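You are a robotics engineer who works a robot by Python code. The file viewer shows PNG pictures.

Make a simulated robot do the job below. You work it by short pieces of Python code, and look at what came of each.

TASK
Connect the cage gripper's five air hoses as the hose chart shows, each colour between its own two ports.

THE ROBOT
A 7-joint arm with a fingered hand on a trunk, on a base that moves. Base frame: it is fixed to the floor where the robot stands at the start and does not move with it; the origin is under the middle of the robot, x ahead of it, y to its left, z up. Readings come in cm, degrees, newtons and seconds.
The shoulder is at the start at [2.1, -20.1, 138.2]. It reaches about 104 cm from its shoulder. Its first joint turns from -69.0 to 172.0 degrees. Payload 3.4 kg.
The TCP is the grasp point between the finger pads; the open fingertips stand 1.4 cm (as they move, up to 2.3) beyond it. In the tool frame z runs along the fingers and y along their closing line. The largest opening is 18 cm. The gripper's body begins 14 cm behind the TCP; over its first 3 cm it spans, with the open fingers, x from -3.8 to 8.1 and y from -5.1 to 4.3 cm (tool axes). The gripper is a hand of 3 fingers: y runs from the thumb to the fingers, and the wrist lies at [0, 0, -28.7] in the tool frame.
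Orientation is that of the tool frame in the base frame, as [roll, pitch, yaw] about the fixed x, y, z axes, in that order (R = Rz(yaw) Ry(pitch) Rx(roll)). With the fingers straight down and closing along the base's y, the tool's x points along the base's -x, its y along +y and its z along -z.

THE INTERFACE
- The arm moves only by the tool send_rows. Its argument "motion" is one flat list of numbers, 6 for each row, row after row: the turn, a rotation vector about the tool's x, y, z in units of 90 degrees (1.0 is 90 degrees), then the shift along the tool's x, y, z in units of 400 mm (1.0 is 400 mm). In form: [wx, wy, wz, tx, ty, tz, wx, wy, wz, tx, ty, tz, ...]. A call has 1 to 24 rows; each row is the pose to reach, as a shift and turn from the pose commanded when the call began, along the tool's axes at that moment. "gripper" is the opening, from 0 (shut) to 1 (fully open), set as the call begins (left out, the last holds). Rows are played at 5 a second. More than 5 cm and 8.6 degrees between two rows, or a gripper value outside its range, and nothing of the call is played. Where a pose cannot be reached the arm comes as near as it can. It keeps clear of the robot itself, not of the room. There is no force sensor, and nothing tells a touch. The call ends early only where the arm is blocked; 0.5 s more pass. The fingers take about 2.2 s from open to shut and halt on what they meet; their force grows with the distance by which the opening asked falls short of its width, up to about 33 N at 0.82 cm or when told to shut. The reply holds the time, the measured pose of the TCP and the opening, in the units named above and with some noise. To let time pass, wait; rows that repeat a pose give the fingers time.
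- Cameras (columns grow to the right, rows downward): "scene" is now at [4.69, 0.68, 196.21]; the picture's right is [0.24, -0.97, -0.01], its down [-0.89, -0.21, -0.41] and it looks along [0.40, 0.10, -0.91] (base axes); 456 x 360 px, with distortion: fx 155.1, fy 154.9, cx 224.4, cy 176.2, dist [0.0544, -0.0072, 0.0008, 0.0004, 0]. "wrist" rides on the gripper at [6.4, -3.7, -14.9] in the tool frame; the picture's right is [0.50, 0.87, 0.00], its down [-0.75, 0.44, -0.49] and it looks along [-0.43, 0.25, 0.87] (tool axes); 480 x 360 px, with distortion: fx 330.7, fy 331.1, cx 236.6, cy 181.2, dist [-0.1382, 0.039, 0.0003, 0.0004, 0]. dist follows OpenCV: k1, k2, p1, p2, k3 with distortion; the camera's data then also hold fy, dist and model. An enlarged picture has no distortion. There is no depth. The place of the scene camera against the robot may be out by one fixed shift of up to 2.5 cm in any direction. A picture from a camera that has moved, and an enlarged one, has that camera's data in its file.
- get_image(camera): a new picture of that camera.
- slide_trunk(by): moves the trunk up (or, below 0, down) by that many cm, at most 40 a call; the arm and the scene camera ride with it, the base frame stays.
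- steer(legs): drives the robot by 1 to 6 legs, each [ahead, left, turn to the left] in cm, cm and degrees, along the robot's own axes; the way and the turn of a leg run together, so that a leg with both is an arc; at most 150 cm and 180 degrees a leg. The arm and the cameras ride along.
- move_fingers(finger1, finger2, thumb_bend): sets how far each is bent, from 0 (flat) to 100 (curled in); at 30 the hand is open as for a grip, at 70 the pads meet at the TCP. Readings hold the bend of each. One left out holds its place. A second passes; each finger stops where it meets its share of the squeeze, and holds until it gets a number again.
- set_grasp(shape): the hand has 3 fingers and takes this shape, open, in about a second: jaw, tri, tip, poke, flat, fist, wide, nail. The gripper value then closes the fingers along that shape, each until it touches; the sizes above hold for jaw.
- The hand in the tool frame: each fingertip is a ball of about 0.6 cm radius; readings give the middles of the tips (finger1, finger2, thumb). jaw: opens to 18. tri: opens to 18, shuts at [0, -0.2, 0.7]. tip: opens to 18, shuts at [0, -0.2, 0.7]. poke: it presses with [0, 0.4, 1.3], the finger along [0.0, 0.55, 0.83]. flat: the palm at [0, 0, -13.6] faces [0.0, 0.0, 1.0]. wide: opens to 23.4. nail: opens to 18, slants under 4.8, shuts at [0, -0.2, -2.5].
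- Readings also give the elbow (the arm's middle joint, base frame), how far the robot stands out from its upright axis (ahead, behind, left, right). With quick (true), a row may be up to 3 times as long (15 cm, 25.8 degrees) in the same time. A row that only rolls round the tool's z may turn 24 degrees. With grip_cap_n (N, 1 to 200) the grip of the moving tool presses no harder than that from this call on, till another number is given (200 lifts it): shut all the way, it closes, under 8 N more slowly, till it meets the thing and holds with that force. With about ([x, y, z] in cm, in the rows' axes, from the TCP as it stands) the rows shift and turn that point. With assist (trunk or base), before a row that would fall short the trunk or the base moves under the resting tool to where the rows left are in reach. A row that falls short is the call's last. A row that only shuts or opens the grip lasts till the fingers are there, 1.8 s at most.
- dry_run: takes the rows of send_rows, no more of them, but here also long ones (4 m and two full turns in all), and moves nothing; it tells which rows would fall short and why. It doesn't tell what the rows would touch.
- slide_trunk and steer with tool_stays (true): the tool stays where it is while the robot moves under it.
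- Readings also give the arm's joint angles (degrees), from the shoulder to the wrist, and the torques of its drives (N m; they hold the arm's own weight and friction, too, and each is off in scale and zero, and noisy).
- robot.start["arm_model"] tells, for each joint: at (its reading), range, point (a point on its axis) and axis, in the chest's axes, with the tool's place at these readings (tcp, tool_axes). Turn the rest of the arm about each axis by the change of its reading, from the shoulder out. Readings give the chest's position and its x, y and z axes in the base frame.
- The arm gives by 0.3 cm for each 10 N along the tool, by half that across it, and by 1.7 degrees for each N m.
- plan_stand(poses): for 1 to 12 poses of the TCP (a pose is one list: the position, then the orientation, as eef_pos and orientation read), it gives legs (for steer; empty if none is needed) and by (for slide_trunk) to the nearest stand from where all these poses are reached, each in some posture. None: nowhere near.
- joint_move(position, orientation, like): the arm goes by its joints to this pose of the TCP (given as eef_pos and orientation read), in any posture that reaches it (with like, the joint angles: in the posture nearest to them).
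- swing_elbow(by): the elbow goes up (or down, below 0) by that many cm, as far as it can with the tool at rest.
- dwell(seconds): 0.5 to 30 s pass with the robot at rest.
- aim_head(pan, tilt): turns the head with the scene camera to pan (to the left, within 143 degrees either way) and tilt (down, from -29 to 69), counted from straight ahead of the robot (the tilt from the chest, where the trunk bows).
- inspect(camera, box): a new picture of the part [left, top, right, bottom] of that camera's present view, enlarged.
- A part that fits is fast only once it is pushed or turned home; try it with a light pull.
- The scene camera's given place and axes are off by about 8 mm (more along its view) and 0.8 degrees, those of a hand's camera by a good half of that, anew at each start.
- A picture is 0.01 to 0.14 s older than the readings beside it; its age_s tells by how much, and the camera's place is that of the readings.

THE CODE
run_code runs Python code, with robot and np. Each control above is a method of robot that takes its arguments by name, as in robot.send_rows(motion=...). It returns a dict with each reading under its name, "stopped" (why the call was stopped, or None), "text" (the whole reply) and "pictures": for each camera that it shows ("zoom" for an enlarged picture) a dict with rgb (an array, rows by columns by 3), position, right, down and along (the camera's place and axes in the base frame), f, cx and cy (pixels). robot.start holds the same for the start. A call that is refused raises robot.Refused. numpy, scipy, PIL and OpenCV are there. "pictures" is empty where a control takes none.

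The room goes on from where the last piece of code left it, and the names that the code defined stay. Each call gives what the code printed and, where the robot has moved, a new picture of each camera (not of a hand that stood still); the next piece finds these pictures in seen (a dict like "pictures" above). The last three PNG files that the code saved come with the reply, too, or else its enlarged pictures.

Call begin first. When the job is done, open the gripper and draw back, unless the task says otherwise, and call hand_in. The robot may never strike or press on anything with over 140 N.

Request:
begin()

```text
The code runs in /workdir/runs/start0.
t: 0.0
eef_pos: [36.84, -34.03, 126.32]
orientation: [179.9, 0.1, 179.9]
grip_width: 18.0
shape: jaw
bend: [30.0, 30.0, 30.0]
fingertips: [[8.3, 4.85, 0.74], [-8.37, 4.78, 0.69], [-0.06, -9.64, 0.66]]
joint angles: [-9.9, 114.8, 21.1, 114.0, -63.9, 88.8, 120.6]
joint torques: [9.86, 16.47, 7.0, -4.77, 0.88, 0.0, -0.16]
elbow: [8.06, -54.46, 154.53]
trunk travel left (down, up): [-48.7, 5.5]
robot x, y, heading: [-0.38, -0.25, -0.2]
stands out: [46.2, 25.5, 23.5, 63.8]
chest position: [0.28, -0.8, 138.11]
chest axes: [[1.0, 0.0, -0.0033], [0.0, 1.0, 0.0055], [0.0033, -0.0055, 1.0]]
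head pan, tilt: [13.7, 65.7]
at 0 s; pictures: scene, wrist
```

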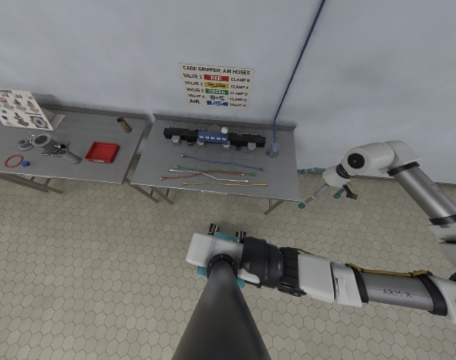

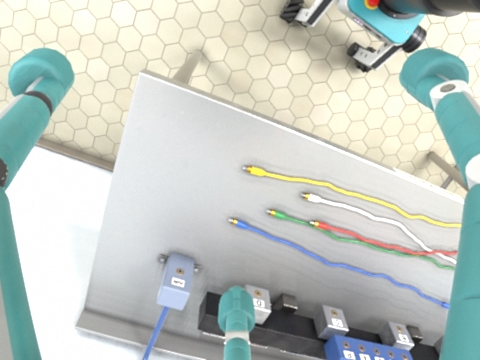

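```python
print(robot.start.keys())
for k,v in robot.start.items():
    if k not in('pictures','text'): print(k,v)
for c,p in robot.start['pictures'].items():
    print(c,{k:v for k,v in p.items() if k!='rgb'})
from PIL import Image
r=robot.inspect(camera='scene',box=[170,50,262,118]); Image.fromarray(r['pictures']['zoom']['rgb']).save('a.png')
print({k:v for k,v in r['pictures']['zoom'].items() if k!='rgb'}, r['pictures']['zoom']['rgb'].shape)
r=robot.inspect(camera='scene',box=[150,110,300,200]); Image.fromarray(r['pictures']['zoom']['rgb']).save('b.png')
```

```text
dict_keys(['stopped', 'text', 't', 'eef_pos', 'orientation', 'grip_width', 'shape', 'bend', 'fingertips', 'joint angles', 'joint torques', 'elbow', 'trunk travel left (down, up)', 'robot x, y, heading', 'stands out', 'chest position', 'chest axes', 'head pan, tilt', 'pictures', 'arm_model'])
stopped None
t 0.0
eef_pos [36.84, -34.03, 126.32]
orientation [179.9, 0.1, 179.9]
grip_width 18.0
shape jaw
bend [30.0, 30.0, 30.0]
fingertips [[8.3, 4.85, 0.74], [-8.37, 4.78, 0.69], [-0.06, -9.64, 0.66]]
joint angles [-9.9, 114.8, 21.1, 114.0, -63.9, 88.8, 120.6]
joint torques [9.86, 16.47, 7.0, -4.77, 0.88, 0.0, -0.16]
elbow [8.06, -54.46, 154.53]
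trunk travel left (down, up) [-48.7, 5.5]
robot x, y, heading [-0.38, -0.25, -0.2]
stands out [46.2, 25.5, 23.5, 63.8]
chest position [0.28, -0.8, 138.11]
chest axes [[1.0, 0.0, -0.0033], [0.0, 1.0, 0.0055], [0.0033, -0.0055, 1.0]]
head pan, tilt [13.7, 65.7]
arm_model {'at': [-9.9, 114.83, 21.13, 114.0, -63.94, 88.83, 120.6], 'range': [[-66.0, 170.0], [-23.0, 147.0], [-147.0, 147.0], [2.0, 144.0], [-164.0, 164.0], [-115.0, 115.0], [-172.0, 172.0]], 'point': [[1.78, -11.84, 0.12], [1.78, -19.33, 0.17], [2.61, -29.78, 5.0], [7.67, -53.68, 16.8], [18.94, -50.37, 17.99], [36.38, -32.4, 17.4], [36.4, -32.45, 11.9]], 'axis': [[0.0, -1.0, 0.0055], [-0.9854, 0.001, 0.1704], [0.0715, -0.9053, 0.4187], [-0.211, 0.3966, 0.8934], [0.8615, 0.5074, -0.0218], [-0.5076, 0.8615, -0.0105], [0.0041, -0.0098, -0.9999]], 'slides': [False, False, False, False, False, False, False], 'tcp': [36.5, -32.68, -11.32], 'tool_axes': [[-1.0, 0.0016, -0.0042], [0.0017, 1.0, -0.0098], [0.0041, -0.0098, -0.9999]]}
scene {'position': array([  4.69,   0.68, 196.21]), 'right': array([ 0.2372, -0.9715, -0.0057]), 'down': array([-0.8862, -0.2139, -0.4109]), 'along': array([ 0.398 ,  0.1025, -0.9116]), 'f': 155.1, 'cx': 224.4, 'cy': 176.2, 'fy': 154.9, 'dist': array([ 0.0544, -0.0072,  0.0008,  0.0004,  0.    ]), 'model': 'radial', 'age_s': 0.025}
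wrist {'position': array([ 30.69, -37.71, 140.96]), 'right': array([-0.4998,  0.8661,  0.0013]), 'down': array([0.7536, 0.4341, 0.4936]), 'along': array([ 0.4269,  0.2477, -0.8697]), 'f': 330.7, 'cx': 236.6, 'cy': 181.2, 'fy': 331.1, 'dist': array([-0.1382,  0.039 ,  0.0003,  0.0004,  0.    ]), 'model': 'radial', 'age_s': 0.032}
{'position': array([  4.69,   0.68, 196.21]), 'right': array([ 0.2372, -0.9715, -0.0057]), 'down': array([-0.8862, -0.2139, -0.4109]), 'along': array([ 0.398 ,  0.1025, -0.9116]), 'f': 777.5, 'cx': 269.3, 'cy': 631.6, 'age_s': 0.025} (360, 456, 3)
at 0 s; pictures: a.png, b.png
```

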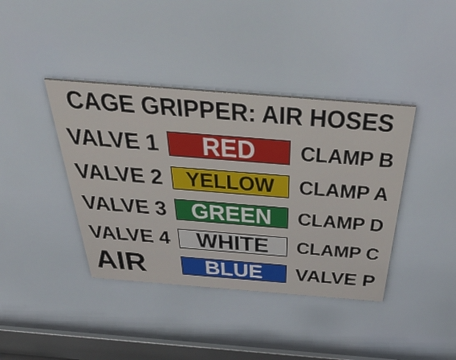

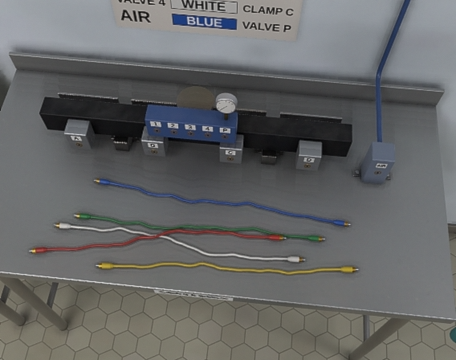

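```python
def Z(cam,box,name):
    r=robot.inspect(camera=cam,box=box); p=r['pictures']['zoom']; Image.fromarray(p['rgb']).resize((p['rgb'].shape[1]*2,p['rgb'].shape[0]*2),Image.LANCZOS).save(name); return p
z1=Z('scene',[160,115,236,175],'a.png')
z2=Z('scene',[215,115,291,175],'b.png')
z3=Z('wrist',[140,220,320,355],'c.png')
```

```text
at 0 s; pictures: a.png, b.png, c.png
```

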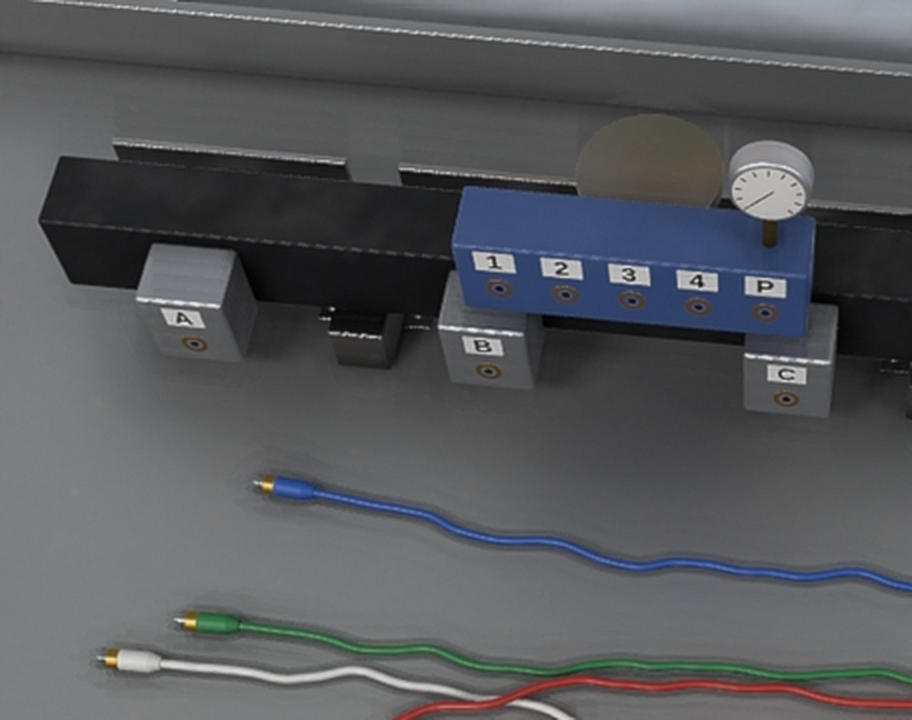

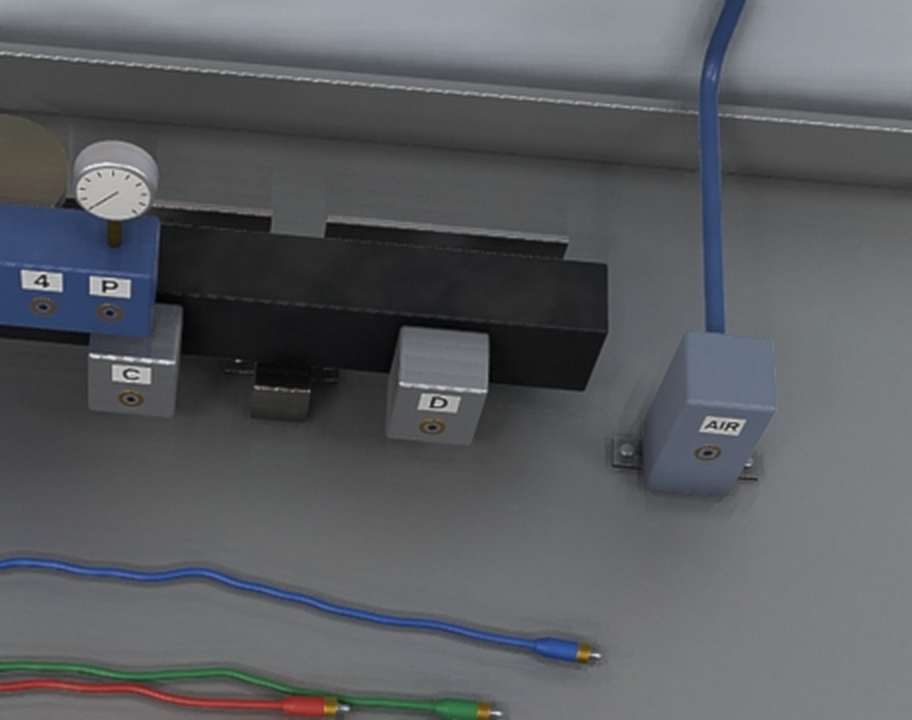

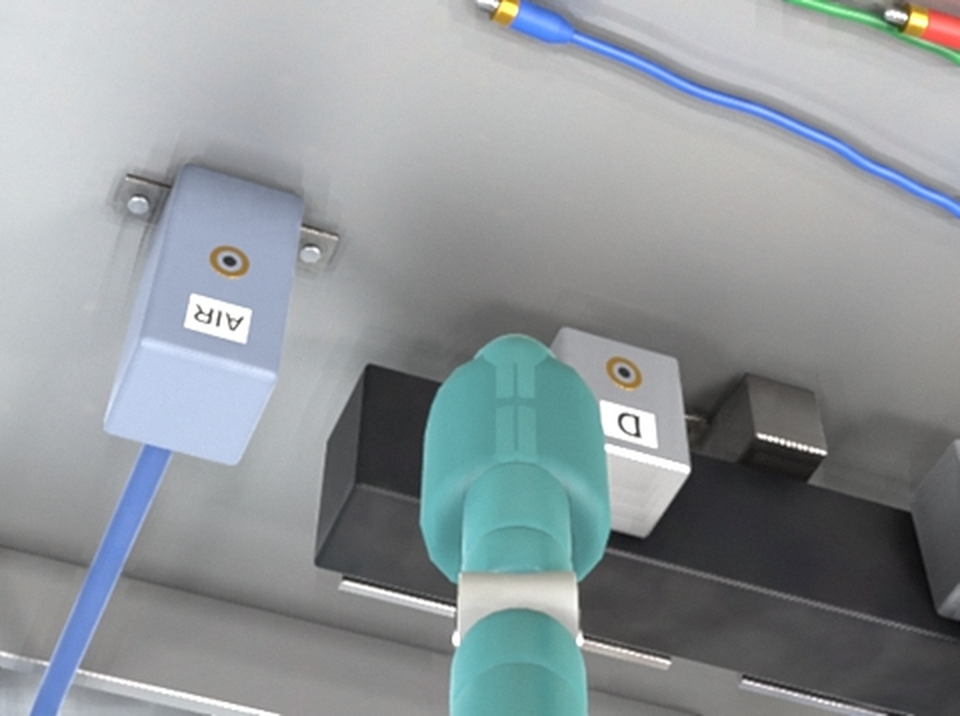

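```python
import cv2
from scipy.spatial.transform import Rotation as Rot
np.set_printoptions(precision=2,suppress=True,linewidth=160)
def ray(p,u,v):
    if 'dist' in p and p.get('dist') is not None:
        K=np.array([[p['f'],0,p['cx']],[0,p.get('fy',p['f']),p['cy']],[0,0,1]])
        x,y=cv2.undistortPoints(np.array([[[u,v]]],float),K,np.array(p['dist'],float)).ravel()
    else:
        x=(u-p['cx'])/p['f']; y=(v-p['cy'])/p['f']
    d=np.array(p['right'])*x+np.array(p['down'])*y+np.array(p['along'])
    return np.array(p['position'],float),d/np.linalg.norm(d)
def proj(p,X):
    d=np.array(X,float)-p['position']; x,y,z=d@p['right'],d@p['down'],d@p['along']
    x/=z;y/=z
    if 'dist' in p and p.get('dist') is not None:
        k1,k2,p1,p2,k3=p['dist']; r2=x*x+y*y; s=1+k1*r2+k2*r2*r2+k3*r2**3
        x,y=x*s+2*p1*x*y+p2*(r2+2*x*x), y*s+p1*(r2+2*y*y)+2*p2*x*y
    return np.array([p['f']*x+p['cx'],p.get('fy',p['f'])*y+p['cy']])
def tri(rays):
    A=np.zeros((3,3));b=np.zeros(3)
    for o,d in rays:
        M=np.eye(3)-np.outer(d,d);A+=M;b+=M@o
    X=np.linalg.solve(A,b)
    return X,[float(np.linalg.norm(np.cross(X-o,d))) for o,d in rays]
def r2(p,u,v): # coordinates in the 2x picture
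    return ray(p,(u+.5)/2-.5,(v+.5)/2-.5)
def onz(r,z):
    o,d=r; return o+d*(z-o[2])/d[2]
print('AIR',tri([r2(z2,707,453),r2(z3,229,261)]))
print('D',tri([r2(z2,432,427),r2(z3,624,372)]))
print('blue',tri([r2(z2,584,654),r2(z3,505,12)]))
print('red',tri([r2(z2,331,707),r2(z3,915,20)]))
print('bolt',tri([r2(z2,626,450),r2(z3,310,254)]))
print(z3['rgb'].shape)
```

```text
AIR (array([ 82.89, -21.71,  87.16]), [0.526603982455454, 0.5266039824554526])
D (array([80.42, -2.89, 87.1 ]), [0.3367208624076992, 0.3367208624076654])
blue (array([ 68.23, -16.21,  82.24]), [0.45738141789039694, 0.45738141789039827])
red (array([60.09, -0.14, 81.94]), [0.15928344616810125, 0.1592834461680928])
bolt (array([ 85.42, -17.05,  82.12]), [0.563048019216623, 0.5630480192166287])
(358, 480, 3)
at 0 s; pictures: none, as the robot has not moved
```

```python
s=robot.start['pictures']['scene']
for n,(u,v) in dict(FL=(131,183),FR=(299,201),BR=(296,128),BL=(152,119)).items(): print(n,onz(ray(s,u,v),81.3))
zb=robot.inspect(camera='scene',box=[150,110,300,200])['pictures']['zoom']
for n,(u,v) in dict(bl=(97,181),br=(347,224),gl=(78,216),gr=(323,238),wl=(58,226),wr=(301,259),rl=(33,251),rr=(282,238),yl=(100,266),yr=(355,269)).items(): print(n,onz(ray(zb,u,v),82))
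for n,(u,v) in dict(A=(194,344),B=(488,371),C=(786,399)).items(): print(n,onz(r2(z1,u,v),87.1))
for z in (92,95,98,101):
  print(z,[onz(r2(z1,u,v),z) for u,v in [(499,289),(566,295),(632,301),(698,307),(765,313)]])
Z('scene',[150,150,226,210],'a.png');Z('scene',[215,150,291,210],'b.png');
```

```text
FL [31.95 83.62 81.3 ]
FR [ 48.2  -45.33  81.3 ]
BR [118.05 -39.18  81.3 ]
BL [97.13 95.42 81.3 ]
bl [64.93 53.22 82.  ]
br [ 67.9  -16.42  82.  ]
gl [53.3  54.41 82.  ]
gr [ 62.31 -10.84  82.  ]
wl [49.21 58.53 82.  ]
wr [55.04 -6.26 82.  ]
rl [40.84 62.14 82.  ]
rr [59.78 -0.35 82.  ]
yl [40.98 43.65 82.  ]
yr [ 55.55 -20.16  82.  ]
A [72.15 59.84 87.1 ]
B [74.81 38.89 87.1 ]
C [77.41 17.99 87.1 ]
92 [array([78.3 , 38.45, 92.  ]), array([78.89, 33.84, 92.  ]), array([79.46, 29.31, 92.  ]), array([80.02, 24.8 , 92.  ]), array([80.6 , 20.23, 92.  ])]
95 [array([76.18, 37.36, 95.  ]), array([76.75, 32.88, 95.  ]), array([77.3 , 28.48, 95.  ]), array([77.85, 24.1 , 95.  ]), array([78.42, 19.67, 95.  ])]
98 [array([74.06, 36.28, 98.  ]), array([74.62, 31.93, 98.  ]), array([75.15, 27.66, 98.  ]), array([75.69, 23.41, 98.  ]), array([76.23, 19.11, 98.  ])]
101 [array([ 71.95,  35.19, 101.  ]), array([ 72.48,  30.97, 101.  ]), array([ 73.  ,  26.84, 101.  ]), array([ 73.52,  22.71, 101.  ]), array([ 74.05,  18.55, 101.  ])]
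at 0 s; pictures: a.png, b.png
```

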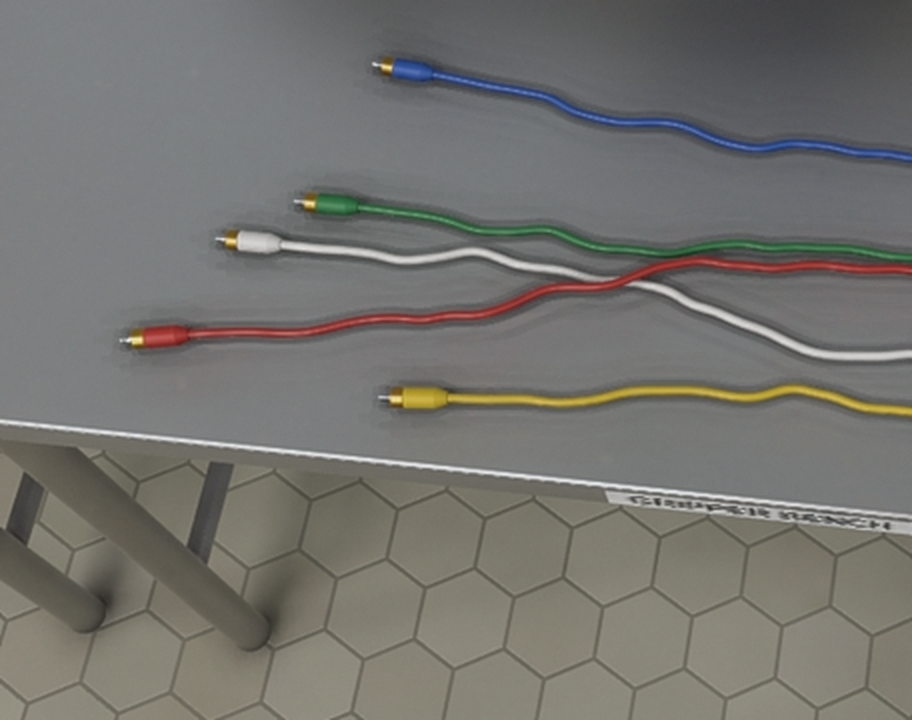

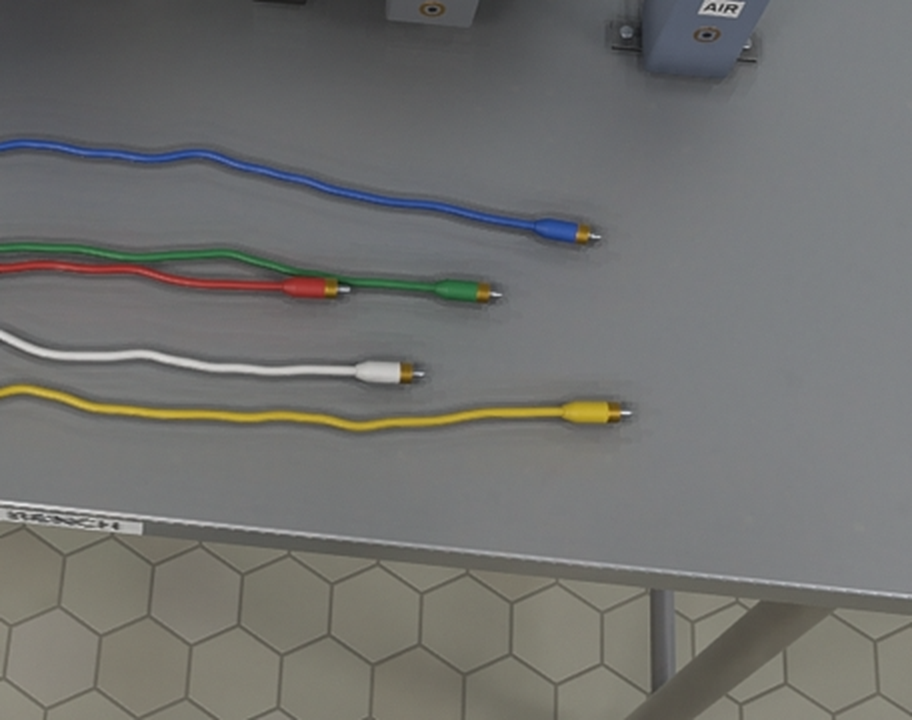

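```python
import time
for sh in ['jaw','tri','tip','nail']:
    r=robot.set_grasp(shape=sh)
    for g in [0.3,0.17,0.08,0.0]:
        r=robot.send_rows(motion=[0]*6*2,gripper=g)
        r=robot.dwell(seconds=0.8)
        print(sh,g,r['grip_width'],r['bend'],r['fingertips'])
        if g==0.08 and sh in('jaw','tip','nail'):
            w=robot.get_image(camera='wrist')['pictures']['wrist']['rgb']
            z=robot.inspect(camera='scene',box=[285,135,385,215])['pictures']['zoom']['rgb']
            Image.fromarray(np.hstack([w[:358],z[:358]])).save(sh+'.png')
print(r['text'])
```

```text
jaw 0.3 5.43 [58.0, 58.0, 58.0] [[2.93, 1.78, 0.83], [-2.85, 1.71, 0.77], [-0.08, -3.3, 0.71]]
jaw 0.17 2.99 [63.0, 63.0, 63.0] [[1.77, 1.12, 0.61], [-1.84, 1.07, 0.71], [0.04, -2.08, 0.78]]
jaw 0.08 1.34 [67.0, 67.0, 67.0] [[1.15, 0.73, 0.7], [-1.16, 0.62, 0.69], [0.01, -1.27, 0.72]]
jaw 0.0 0.0 [70.0, 70.0, 74.0] [[0.26, 0.42, 0.78], [-0.28, 0.38, 0.86], [0.0, -0.02, 0.42]]
tri 0.3 5.34 [58.0, 58.0, 58.0] [[2.86, 1.62, 0.69], [-2.93, 1.64, 0.63], [-0.09, -3.31, 0.83]]
tri 0.17 3.28 [63.0, 63.0, 63.0] [[1.86, 1.09, 0.69], [-1.95, 1.07, 0.68], [-0.01, -2.17, 0.76]]
tri 0.08 1.38 [67.0, 67.0, 67.0] [[1.09, 0.65, 0.67], [-1.08, 0.71, 0.72], [-0.01, -1.29, 0.83]]
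tri 0.0 0.01 [70.0, 70.0, 73.0] [[0.28, 0.49, 0.69], [-0.3, 0.49, 0.74], [-0.03, 0.02, 0.44]]
tip 0.3 5.35 [58.0, 58.0, 58.0] [[2.82, 1.73, 0.61], [-2.89, 1.71, 0.75], [0.04, -3.34, 0.69]]
tip 0.17 2.98 [63.0, 63.0, 63.0] [[1.91, 1.13, 0.82], [-1.9, 1.07, 0.67], [-0.04, -2.16, 0.67]]
tip 0.08 1.44 [67.0, 67.0, 67.0] [[1.22, 0.72, 0.69], [-1.25, 0.71, 0.64], [0.02, -1.33, 0.66]]
tip 0.0 0.0 [70.0, 70.0, 74.0] [[0.5, 0.38, 0.68], [-0.2, 0.48, 0.79], [-0.05, 0.0, 0.38]]
nail 0.3 5.42 [61.0, 61.0, 48.0] [[2.97, 1.58, -1.7], [-2.8, 1.77, -1.64], [-0.08, -3.33, -1.65]]
nail 0.17 3.04 [69.0, 69.0, 48.0] [[1.88, 1.17, -2.55], [-1.89, 1.16, -2.51], [0.05, -2.22, -2.55]]
nail 0.08 1.47 [72.0, 72.0, 48.0] [[1.23, 0.77, -2.5], [-1.12, 0.7, -2.43], [0.0, -1.35, -2.58]]
nail 0.0 0.0 [75.0, 75.0, 50.0] [[0.43, 0.12, -2.66], [-0.34, 0.36, -2.62], [-0.01, -0.42, -2.73]]
t: 43.0
eef_pos: [36.78, -33.84, 126.4]
orientation: [179.9, 0.0, 179.9]
grip_width: 0.0
shape: nail
bend: [75.0, 75.0, 50.0]
fingertips: [[0.43, 0.12, -2.66], [-0.34, 0.36, -2.62], [-0.01, -0.42, -2.73]]
joint angles: [-9.8, 114.9, 21.2, 114.2, -63.7, 88.9, 120.8]
joint torques: [9.63, 16.47, 6.74, -5.01, 0.87, 0.05, -0.13]
elbow: [7.9, -54.6, 154.97]
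trunk travel left (down, up): [-48.7, 5.5]
robot x, y, heading: [-0.38, -0.25, -0.2]
stands out: [44.7, 25.5, 23.5, 63.8]
chest position: [0.28, -0.8, 138.11]
chest axes: [[1.0, 0.0, -0.0033], [0.0, 1.0, 0.0055], [0.0033, -0.0055, 1.0]]
head pan, tilt: [13.7, 65.7]
at 43 s; pictures: scene, wrist, jaw.png, tip.png, nail.png
```

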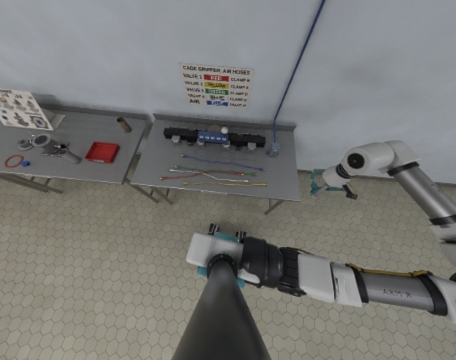

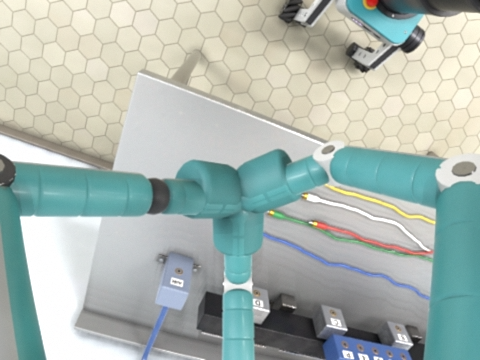

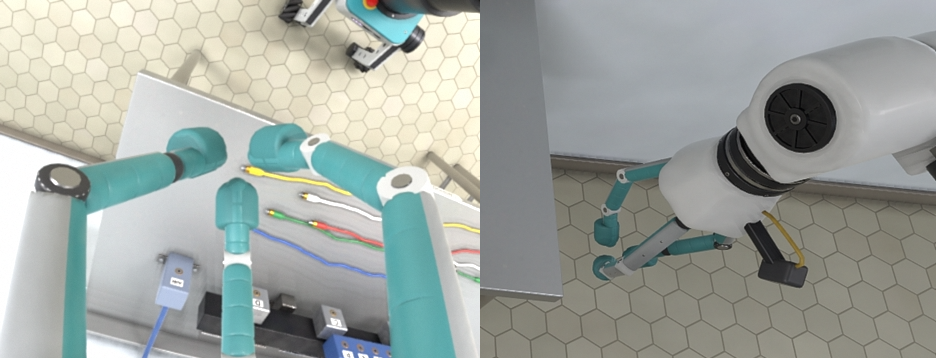

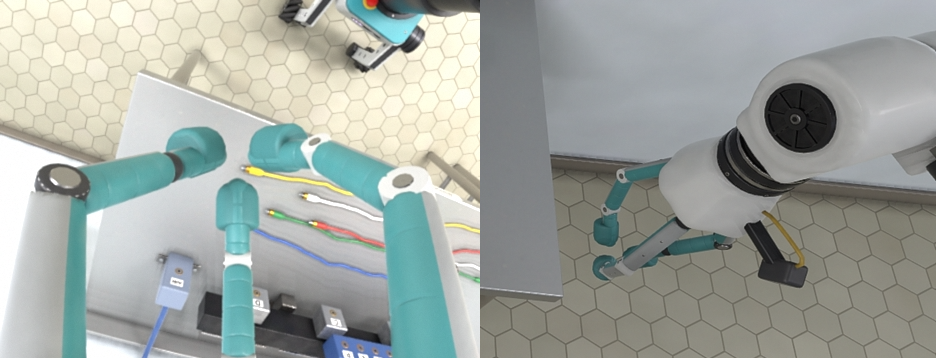

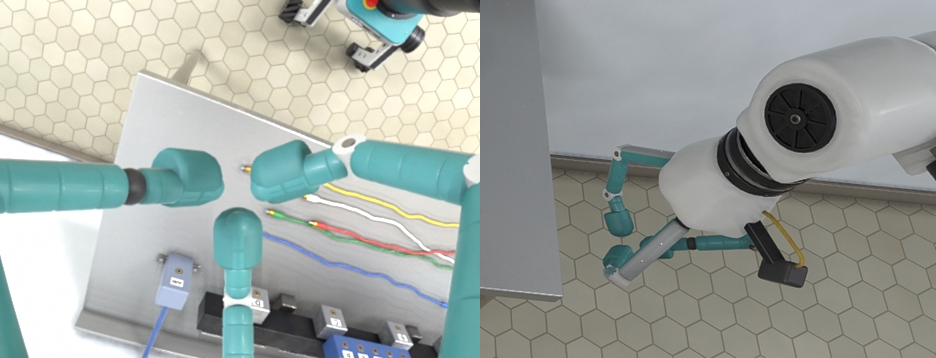

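```python
def RPY(o): return Rot.from_euler('xyz',o,degrees=True).as_matrix()
def toRPY(R): return Rot.from_matrix(R).as_euler('xyz',degrees=True)
last={}
def rd(n=1):
    P=[];Q=[]
    for i in range(n):
        r=robot.get_image(camera='wrist') if False else robot.dwell(seconds=0.5)
        P.append(r['eef_pos']);Q.append(r['orientation'])
    last.update(r)
    return np.mean(P,0),Rot.from_euler('xyz',Q,degrees=True).mean().as_matrix()
def rows_for(p0,R0,way,step=3.0,ang=7.0):
    rows=[];pa,Ra=np.array(p0,float),R0
    for p,R in way:
        p=np.array(p,float)
        rv=Rot.from_matrix(Ra.T@R).as_rotvec()
        n=int(max(1,np.ceil(np.linalg.norm(p-pa)/step-1e-6),np.ceil(np.degrees(np.linalg.norm(rv))/ang-1e-6)))
        for i in range(1,n+1):
            rows.append((pa+(p-pa)*i/n,Ra@Rot.from_rotvec(rv*i/n).as_matrix()))
        pa,Ra=p,R
    return rows
def enc(p0,R0,rows):
    m=[]
    for p,R in rows:
        m+=list(Rot.from_matrix(R0.T@R).as_rotvec()/(np.pi/2))+list(R0.T@(p-p0)/40)
    return [float(x) for x in m]
C={}
def sync(n=3):
    C['p'],C['R']=rd(n); return C['p'],C['R']
def go(way,step=3.0,ang=7.0,quiet=False,**kw):
    if isinstance(way,tuple): way=[way]
    rows=rows_for(C['p'],C['R'],way,step,ang)
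    while rows:
        ch,rows=rows[:24],rows[24:]
        r=robot.send_rows(motion=enc(C['p'],C['R'],ch),**kw); last.update(r)
        C['p'],C['R']=ch[-1]
        e=np.array(r['eef_pos'])-C['p']; ea=np.degrees(Rot.from_matrix(RPY(r['orientation'])@C['R'].T).as_rotvec())
        if r['stopped'] or np.linalg.norm(e)>1.5:
            print('STOP',r['stopped'],e,ea); print(r['text'][:600]); sync(); raise RuntimeError('move ended short')
    if not quiet: print('at',r['eef_pos'],'err',e,ea,'w',r['grip_width'],'q',r['joint angles'])
    return r
def dry(way,step=10,ang=25):
    if isinstance(way,tuple): way=[way]
    r=robot.dry_run(motion=enc(C['p'],C['R'],rows_for(C['p'],C['R'],way,step,ang))); return r['text']
def Rax(x,z):
    x=np.array(x,float);z=np.array(z,float);z/=np.linalg.norm(z);x=x-z*(x@z);x/=np.linalg.norm(x)
    return np.column_stack([x,np.cross(z,x),z])
robot.set_grasp(shape='jaw'); robot.send_rows(motion=[0]*12,gripper=0.08)
sync()
R1=Rax([-1,0,0],[0,1,0])
print(dry(([45,0,140],R1)))
R1=Rax([-0.8,0,-0.6],[0,1,0])
print(dry(([45,0,140],R1)))
```

```text
every row is in reach
fingertips at the last pose, as now bent (base frame): [[43.8, 0.6, 140.6], [46.1, 0.6, 140.6], [45.0, 0.6, 138.5]]
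every row is in reach
fingertips at the last pose, as now bent (base frame): [[43.6, 0.6, 139.7], [45.5, 0.6, 141.1], [45.9, 0.6, 138.8]]
at 48 s; pictures: scene, wrist
```

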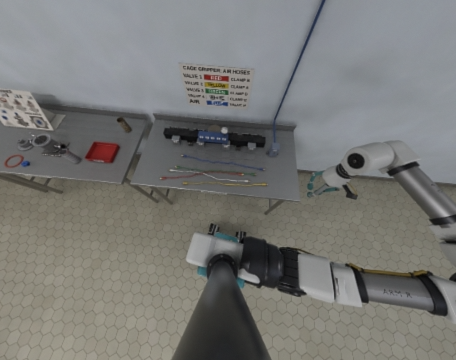

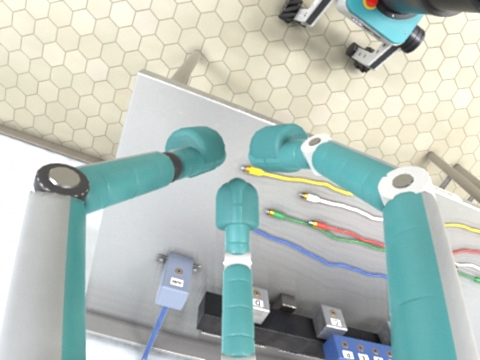

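```python
R1=Rax([-0.785,0,-0.62],[0,1,0])
go(([45,3,145],R1))
def zoomat(cam,X,half,pic=None):
    p=robot.get_image(camera=cam)['pictures'][cam] if pic is None else pic
    u,v=proj(p,X); H,W=p['rgb'].shape[:2]
    hw=half;hh=half*H/W
    u=np.clip(u,hw,W-hw);v=np.clip(v,hh,H-hh)
    r=robot.inspect(camera=cam,box=[float(u-hw),float(v-hh),float(u+hw),float(v+hh)]); last.update({k:v for k,v in r.items() if k!='pictures'})
    z=r['pictures']['zoom']; z['eef']=np.array(r['eef_pos']) if 'eef_pos' in r else None; z['ori']=r.get('orientation'); return z
def big(p,s=2): return cv2.resize(p['rgb'],None,fx=s,fy=s,interpolation=cv2.INTER_CUBIC)
def gridimg(p,P,R,a,b,ra,rb,s=2):
    im=big(p,s).copy()
    for i in ra:
        for j in rb:
            u,v=(proj(p,P+R[:,a]*i+R[:,b]*j)+.5)*s-.5
            cv2.circle(im,(int(round(u)),int(round(v))),3 if (i==0 and j==0) else 1,(255,0,0) if (i%5==0 or j%5==0) else (255,255,0),-1)
    return im
z=zoomat('scene',C['p']-7*C['R'][:,2],38)
Image.fromarray(gridimg(z,C['p'],C['R'],0,2,range(-10,11),range(-20,3))).save('a.png')
R2=Rax([0.62,0,-0.785],[0,1,0])
print(dry(([45,3,145],R2)))
R3=Rax([-0.62,0,0.785],[0,1,0])
print(dry(([45,3,145],R3)))
```

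```text
at [45.07, 3.06, 144.91] err [ 0.07  0.06 -0.09] [-0.24  0.   -0.09] w 1.49 q [-58.2, 118.8, 54.6, 124.3, 28.2, 34.9, 27.6]
every row is in reach
fingertips at the last pose, as now bent (base frame): [[45.2, 3.6, 143.5], [43.7, 3.6, 145.4], [46.1, 3.6, 145.7]]
every row is in reach
fingertips at the last pose, as now bent (base frame): [[44.8, 3.6, 146.2], [46.3, 3.6, 144.4], [43.9, 3.6, 144.0]]
at 52 s; pictures: scene, wrist, a.png
```

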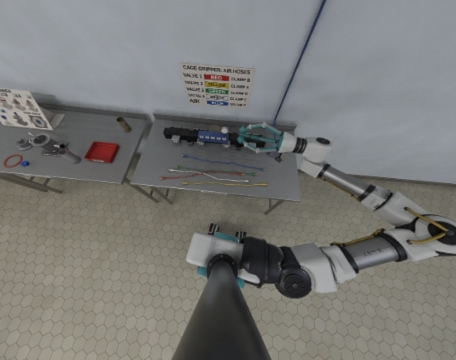

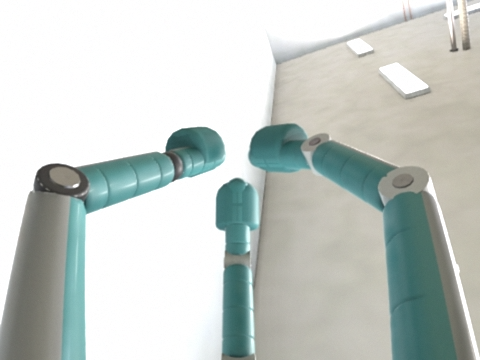

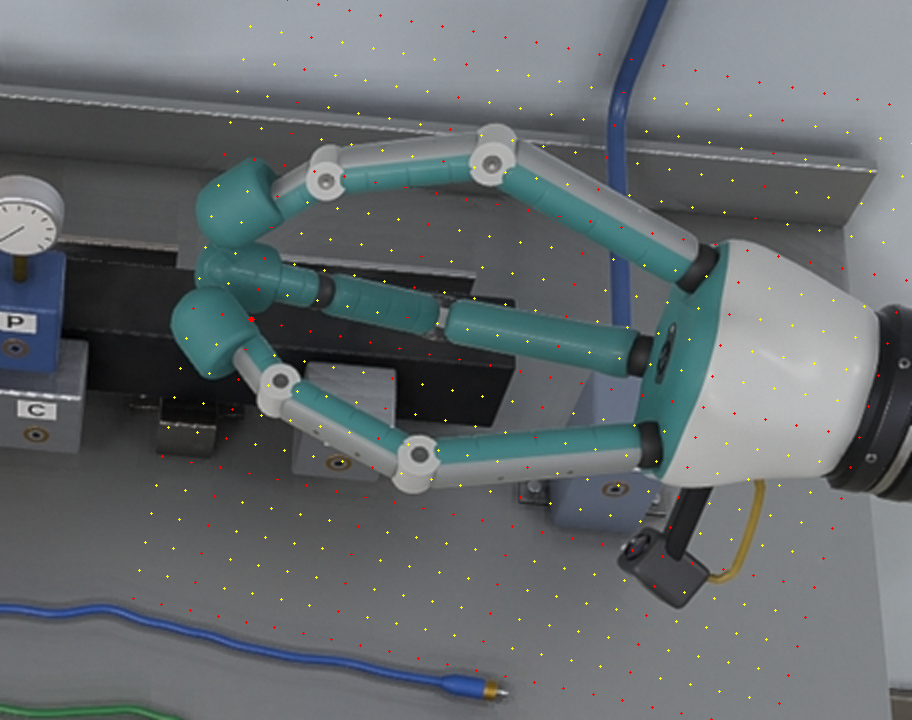

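```python
go(([42,3,155],R3))
def hz(name,a,b):
    z=zoomat('scene',C['p']-5*C['R'][:,2],38)
    Image.fromarray(gridimg(z,C['p'],C['R'],a,b,range(-10,11),range(-20,3))).save(name)
hz('a.png',1,2)
robot.set_grasp(shape='nail'); robot.send_rows(motion=[0]*12,gripper=0.08); robot.dwell(seconds=1)
hz('b.png',1,2)
r=robot.set_grasp(shape='jaw'); robot.send_rows(motion=[0]*12,gripper=0.2); robot.dwell(seconds=1)
hz('c.png',1,2)
```

```text
at [41.85, 2.96, 154.89] err [-0.15 -0.04 -0.11] [0.12 0.   0.14] w 1.49 q [-24.7, 127.4, 31.0, 127.9, 49.8, 42.8, 112.9]
at 65 s; pictures: scene, wrist, a.png, b.png, c.png
```

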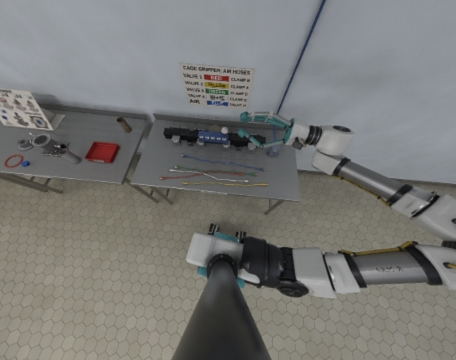

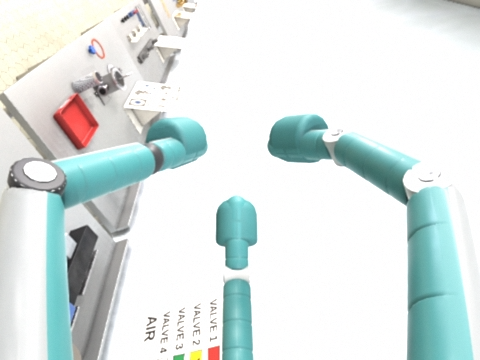

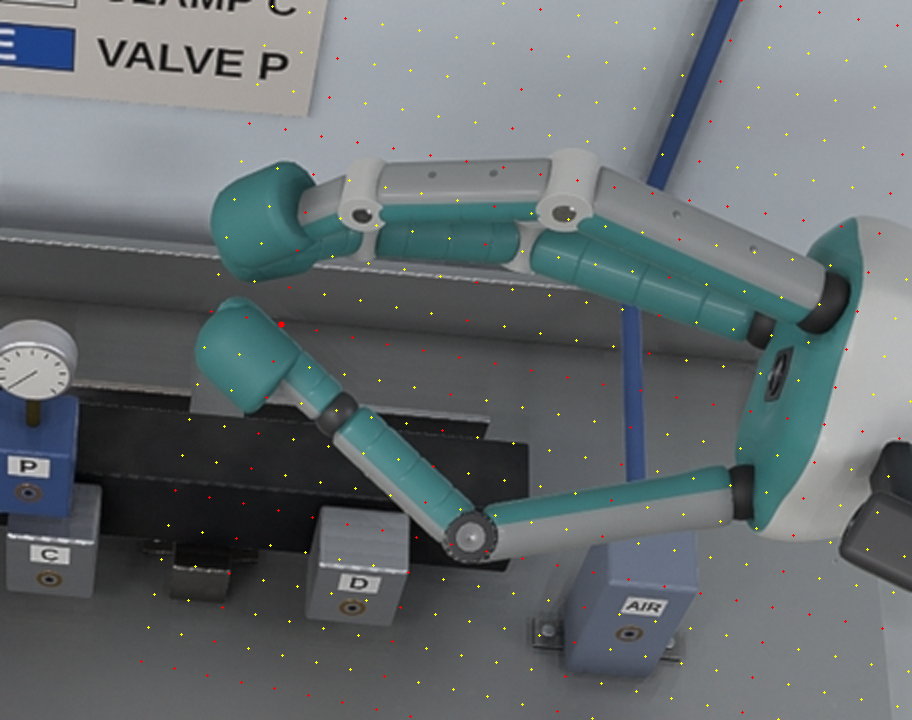

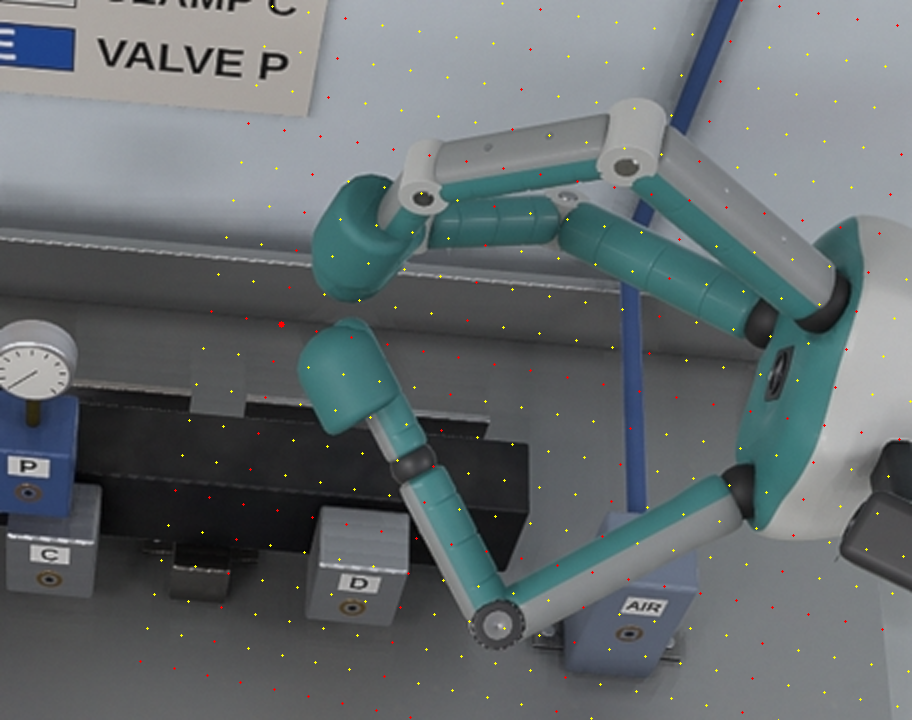

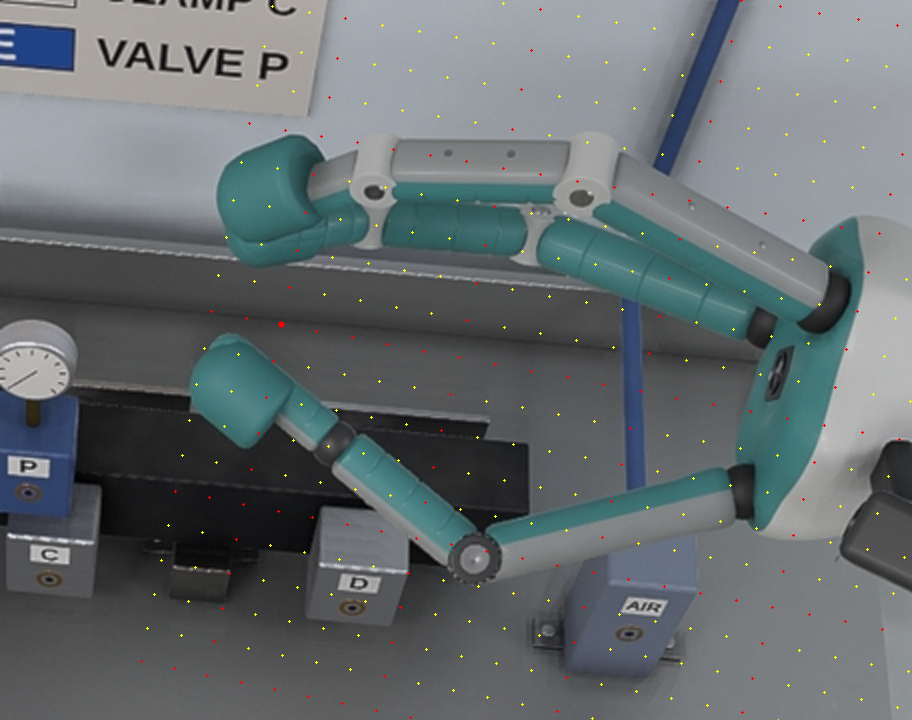

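```python
TH=np.radians(7.2); N=np.array([np.cos(TH),np.sin(TH),0]); L=np.array([-np.sin(TH),np.cos(TH),0]); UP=np.array([0,0,1.])
def Rdir(yaw,tilt=0,roll=0):
    # -x of the tool points to 'yaw' (base), fingers down, tilted toward that direction
    a=np.radians(yaw);d=np.array([np.cos(a),np.sin(a),0]);t=np.radians(tilt)
    R=Rax(-d,-UP*np.cos(t)+d*np.sin(t))
    return R@Rot.from_euler('x',roll,degrees=True).as_matrix()
go([([45,-15,130],Rdir(0))],gripper=0.6)
for i in range(6):
    r=robot.get_image(camera='wrist');p=r['pictures']['wrist']
    print(r.get('eef_pos'),r.get('orientation'),p['position'],np.round(p['along']*100,2),np.round(p['right']*100,2))
print(r['text'])
print(dry(([66,-18,97],Rdir(0))))
```

```text
at [44.9, -14.92, 129.94] err [-0.1   0.08 -0.06] [-0.2  0.3 -0.1] w 10.81 q [-35.4, 141.9, 46.9, 102.0, -51.3, 81.0, 134.5]
None None [ 38.66 -18.41 144.83] [ 42.49  24.29 -87.2 ] [-49.89  86.67  -0.17]
None None [ 38.66 -18.41 144.83] [ 42.49  24.29 -87.2 ] [-49.89  86.67  -0.17]
None None [ 38.66 -18.41 144.83] [ 42.49  24.29 -87.2 ] [-49.89  86.67  -0.17]
None None [ 38.66 -18.41 144.83] [ 42.49  24.29 -87.2 ] [-49.89  86.67  -0.17]
None None [ 38.66 -18.41 144.83] [ 42.49  24.29 -87.2 ] [-49.89  86.67  -0.17]
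None None [ 38.66 -18.41 144.83] [ 42.49  24.29 -87.2 ] [-49.89  86.67  -0.17]
taken
would fall short: row 3, 4 (row 3: joint 1, 2 at its end (1 is at the shoulder); short by 3.8 cm and 0.0 degrees; another posture of the arm reaches the last pose; with assist the robot looks for a place from which the rows are in reach)
fingertips at the last pose, as now bent (base frame): [[60.8, -15.1, 96.2], [71.2, -15.1, 96.1], [66.0, -24.2, 96.2]]
at 69 s; pictures: scene, wrist
```

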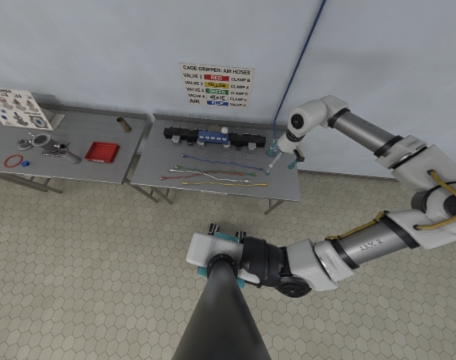

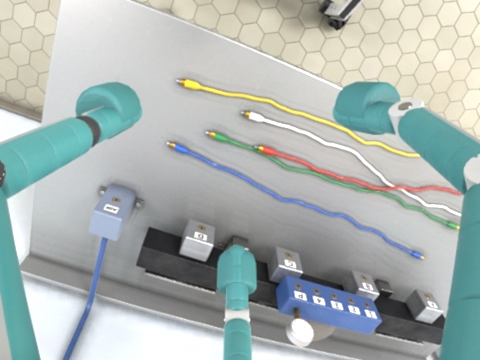

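```python
AM=robot.start['arm_model']
Q0=np.array(AM['at']);QR=np.array(AM['range']);AP=np.array(AM['point']);AX=np.array(AM['axis']);AX/=np.linalg.norm(AX,axis=1)[:,None]
def fk(q,full=False):
    R=np.eye(3);t=np.zeros(3);pts=[];axs=[]
    for i in range(7):
        pts.append(R@AP[i]+t);axs.append(R@AX[i])
        Ri=Rot.from_rotvec(AX[i]*np.radians(q[i]-Q0[i])).as_matrix()
        t=R@(AP[i]-Ri@AP[i])+t;R=R@Ri
    p=R@np.array(AM['tcp'])+t;Rt=R@np.array(AM['tool_axes']).T
    return (p,Rt,np.array(pts),np.array(axs)) if full else (p,Rt)
def chest():
    return np.array(last['chest position']),np.array(last['chest axes']).T
r=robot.dwell(seconds=0.5);last.update(r)
cp,cR=chest();p,Rt=fk(r['joint angles']);print(cp+cR@p,toRPY(cR@Rt),r['eef_pos'],r['orientation'])
def ik(p,R,q,ch=None,it=60,center=0.3):
    cp,cR=chest() if ch is None else ch
    p=cR.T@(np.array(p)-cp);R=cR.T@R;q=np.array(q,float)
    mid=QR.mean(1);hw=(QR[:,1]-QR[:,0])/2
    for k in range(it):
        pp,RR,pts,axs=fk(q,True)
        e=np.r_[(p-pp)/30,Rot.from_matrix(R@RR.T).as_rotvec()]
        J=np.vstack([np.cross(axs,pp-pts).T/30,axs.T])
        Jp=J.T@np.linalg.inv(J@J.T+1e-4*np.eye(6))
        u=(q-mid)/hw
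        dq=Jp@e+(np.eye(7)-Jp@J)@(-center*u**5 if k<it-8 else 0*u)
        m=np.abs(dq).max()
        if m>0.3:dq*=0.3/m
        q=np.clip(q+np.degrees(dq),QR[:,0],QR[:,1])
    return q,np.linalg.norm(e[:3])*30+np.degrees(np.linalg.norm(e[3:])),np.min(np.minimum(q-QR[:,0],QR[:,1]-q)),cp+cR@pts[3]
# nominal camera pose in the tool frame
P=[];Q=[]
for i in range(30):
    r=robot.dwell(seconds=0.5);P.append(r['eef_pos']);Q.append(r['orientation'])
pm=np.mean(P,0);Rm=Rot.from_euler('xyz',Q,degrees=True).mean().as_matrix()
print(np.std(P,0),pm,toRPY(Rm),C['p'],toRPY(C['R']))
w=robot.get_image(camera='wrist')['pictures']['wrist']
def camR(p):
    M=np.column_stack([p['right'],p['down'],p['along']]);U,S,Vt=np.linalg.svd(M);return U@Vt
print(w['position'],Rm.T@(w['position']-pm),np.round(Rm.T@camR(w),4).T.tolist())
r=robot.slide_trunk(by=-10); print(r['text'])
```

```text
[ 44.69 -14.26 130.16] [-179.46   -0.2   179.84] [44.91, -14.94, 129.94] [-179.8, -0.3, 179.9]
[0. 0. 0.] [ 44.93 -14.92 129.92] [-179.8   -0.3  179.9] [ 45. -15. 130.] [180.   0. 180.]
[ 38.69 -18.41 144.81] [  6.31  -3.55 -14.85] [[0.4997, 0.8662, 0.0008], [-0.7526, 0.4346, -0.4946], [-0.4288, 0.2466, 0.8691]]
t: 86.5
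eef_pos: [44.85, -14.93, 119.98]
orientation: [-179.8, -0.3, 179.9]
grip_width: 10.81
shape: jaw
bend: [46.0, 46.0, 46.0]
fingertips: [[5.26, 2.97, 0.7], [-5.19, 2.98, 0.75], [0.01, -6.04, 0.67]]
joint angles: [-26.2, 147.2, 34.8, 104.0, -43.4, 74.1, 128.6]
joint torques: [14.7, 6.68, 4.78, -7.44, 0.75, -0.06, -0.2]
elbow: [20.16, -39.52, 156.49]
trunk travel left (down, up): [-38.7, 15.5]
robot x, y, heading: [-0.37, -0.25, -0.2]
stands out: [54.5, 25.5, 23.5, 48.5]
chest position: [0.8, -0.49, 128.08]
chest axes: [[0.9998, 0.0001, -0.0212], [0.0, 1.0, 0.004], [0.0212, -0.004, 0.9998]]
head pan, tilt: [13.7, 65.7]
at 86 s; pictures: scene, wrist
```

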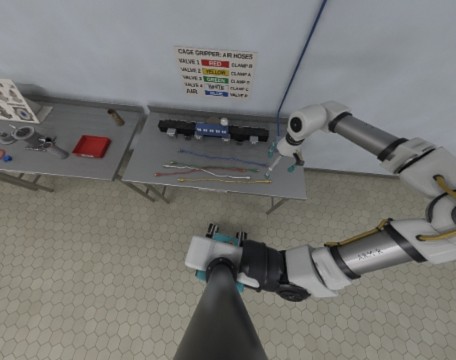

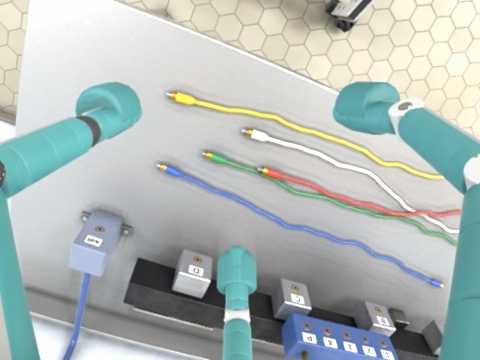

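```python
last.update(r)
r=robot.swing_elbow(by=-20); last.update(r); print(r['joint angles'],r['elbow'],r['stopped'])
sync(1)
for P,R in [([66,-18,97],Rdir(0)),([62,-16,84],Rdir(-90)),([62,-16,84],Rdir(-90,20)),([76,-22,87],Rdir(7,30)),([76,-22,87],Rdir(7,60)),([62,-16,84],Rdir(90))]:
    print(P,ik(P,R,r['joint angles']))
print(dry(([66,-18,97],Rdir(0))))
```

```text
[-64.6, 134.3, 88.7, 101.3, -70.1, 102.6, 147.7] [29.24, -45.38, 140.2] None
[66, -18, 97] (array([-66.  , 147.  ,  43.04,  65.38, -55.09,  66.2 , 113.62]), np.float64(13.43842983290753), np.float64(0.0), array([ 34.48, -39.02, 139.15]))
[62, -16, 84] (array([-64.46, 147.  ,   0.89,  87.75,  -4.85,  25.75, 172.  ]), np.float64(38.36283126823933), np.float64(0.0), array([ 33.46, -40.82, 138.76]))
[62, -16, 84] (array([-63.65, 147.  ,  -5.48,  95.56, -22.19,  16.89, 172.  ]), np.float64(46.259393764256274), np.float64(0.0), array([ 33.18, -41.05, 139.1 ]))
[76, -22, 87] (array([-66.  , 147.  ,  28.47,  70.82, -66.23,  20.01, 116.54]), np.float64(19.464592635486312), np.float64(0.0), array([ 34.34, -39.56, 138.59]))
[76, -22, 87] (array([ -66.  ,  130.72,   61.53,  105.21, -164.  ,   46.25,  172.  ]), np.float64(52.588284526453776), np.float64(0.0), array([ 28.43, -47.22, 137.51]))
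[62, -16, 84] (array([-66.  , 147.  ,  34.27,  73.3 , -54.77,  49.17,  28.98]), np.float64(25.491215950951812), np.float64(0.0), array([ 34.41, -39.33, 138.8 ]))
would fall short: row 4 (row 4: joint 1, 2 at its end (1 is at the shoulder); short by 6.7 cm and 0.0 degrees; another posture of the arm reaches the last pose; with assist the robot looks for a place from which the rows are in reach)
fingertips at the last pose, as now bent (base frame): [[61.0, -15.1, 96.4], [71.4, -15.0, 96.3], [66.2, -24.1, 96.4]]
at 89 s; pictures: scene, wrist
```

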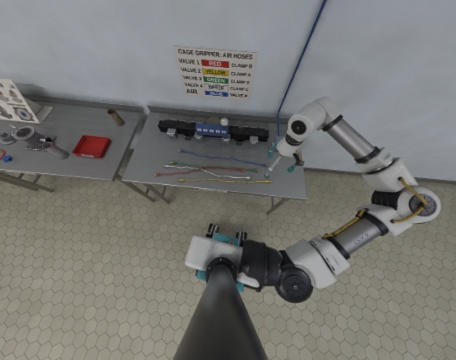

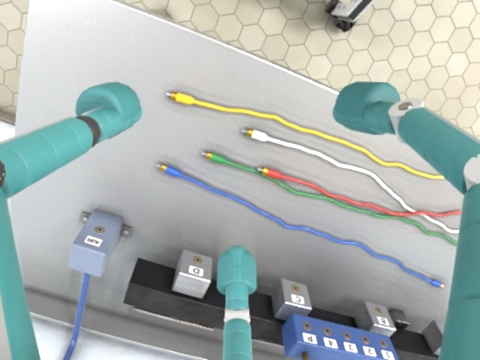

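```python
rng=np.random.default_rng(0)
def ikall(P,R,ch=None,n=25):
    S=[]
    for i in range(n):
        q,e,m,el=ik(P,R,rng.uniform(QR[:,0]*0.8,QR[:,1]*0.8),ch)
        if e<0.05 and not any(np.abs(q-s[0]).max()<25 for s in S): S.append((q,m,el))
    return sorted(S,key=lambda s:-s[1])
for P,R in [([45,-15,120],Rdir(0)),([66,-18,97],Rdir(0)),([62,-16,84],Rdir(-90)),([76,-22,87],Rdir(7,30)),([76,-22,87],Rdir(7,60)),([62,-16,84],Rdir(90))]:
    print(P,toRPY(R))
    for s in ikall(P,R)[:4]: print('   ',np.round(s[0]),round(s[1]),s[2])
```

```text
[45, -15, 120] [180.   0. 180.]
    [ 127.   46. -108.  102.  -64.   94.  143.] 21 [ 26.63 -45.4  144.7 ]
    [119.  48. -88. 122. 118. -99. -14.] 16 [ 27.39 -46.49 141.53]
    [-31. 142.  42. 103. -49.  78. 132.] 5 [ 21.74 -41.77 153.83]
[66, -18, 97] [180.   0. 180.]
    [ 92.  33. -96.  62. -87.  85. 119.] 30 [ 36.71 -38.21 128.37]
    [ 91.  35. -94.  86.  90. -86. -39.] 29 [ 36.06 -39.37 128.1 ]
[62, -16, 84] [180.   0.  90.]
    [ 76.  36. -91.  91.  77. -80.  57.] 35 [ 34.65 -39.73 119.47]
    [  80.   34.  -96.   68.  -94.   76. -145.] 27 [ 35.85 -38.57 121.65]
    [  99.   29. -125.   91.   97.  -58.   58.] 22 [ 37.46 -36.55 130.97]
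    [  52.   28.  -55.   89.   55. -101.   47.] 14 [ 31.31 -35.55 107.6 ]
[76, -22, 87] [ 180.   30. -173.]
    [ 64.  41. -78.  88.  49. -61. -44.] 54 [ 30.6  -42.96 114.81]
    [  73.   41.  -82.   69. -114.   54.  116.] 50 [ 32.45 -42.82 119.27]
    [ 40.  21. -30.  85.  26. -81. -71.] 34 [ 27.71 -31.93 101.44]
[76, -22, 87] [ 180.   60. -173.]
    [ 41.  46. -68.  93.  -5. -38. -15.] 51 [ 21.95 -45.55 106.78]
    [ 18.  17. -20.  95.   5. -46. -71.] 40 [ 16.2  -30.26  93.64]
    [  19.   19.   -4.   89. -155.   45.   85.] 9 [ 16.73 -32.52  94.61]
    [101. -17. 144.  90. -20. -53. 138.] 3 [ 39.89 -10.18 132.18]
[62, -16, 84] [-180.    0.  -90.]
    [ 78.  34. -91.  68. -97.  78.  35.] 37 [ 35.57 -38.66 120.58]
    [  70.   35.  -83.   91.   73.  -85. -125.] 30 [ 33.9  -39.48 116.67]
at 89 s; pictures: none, as the robot has not moved
```

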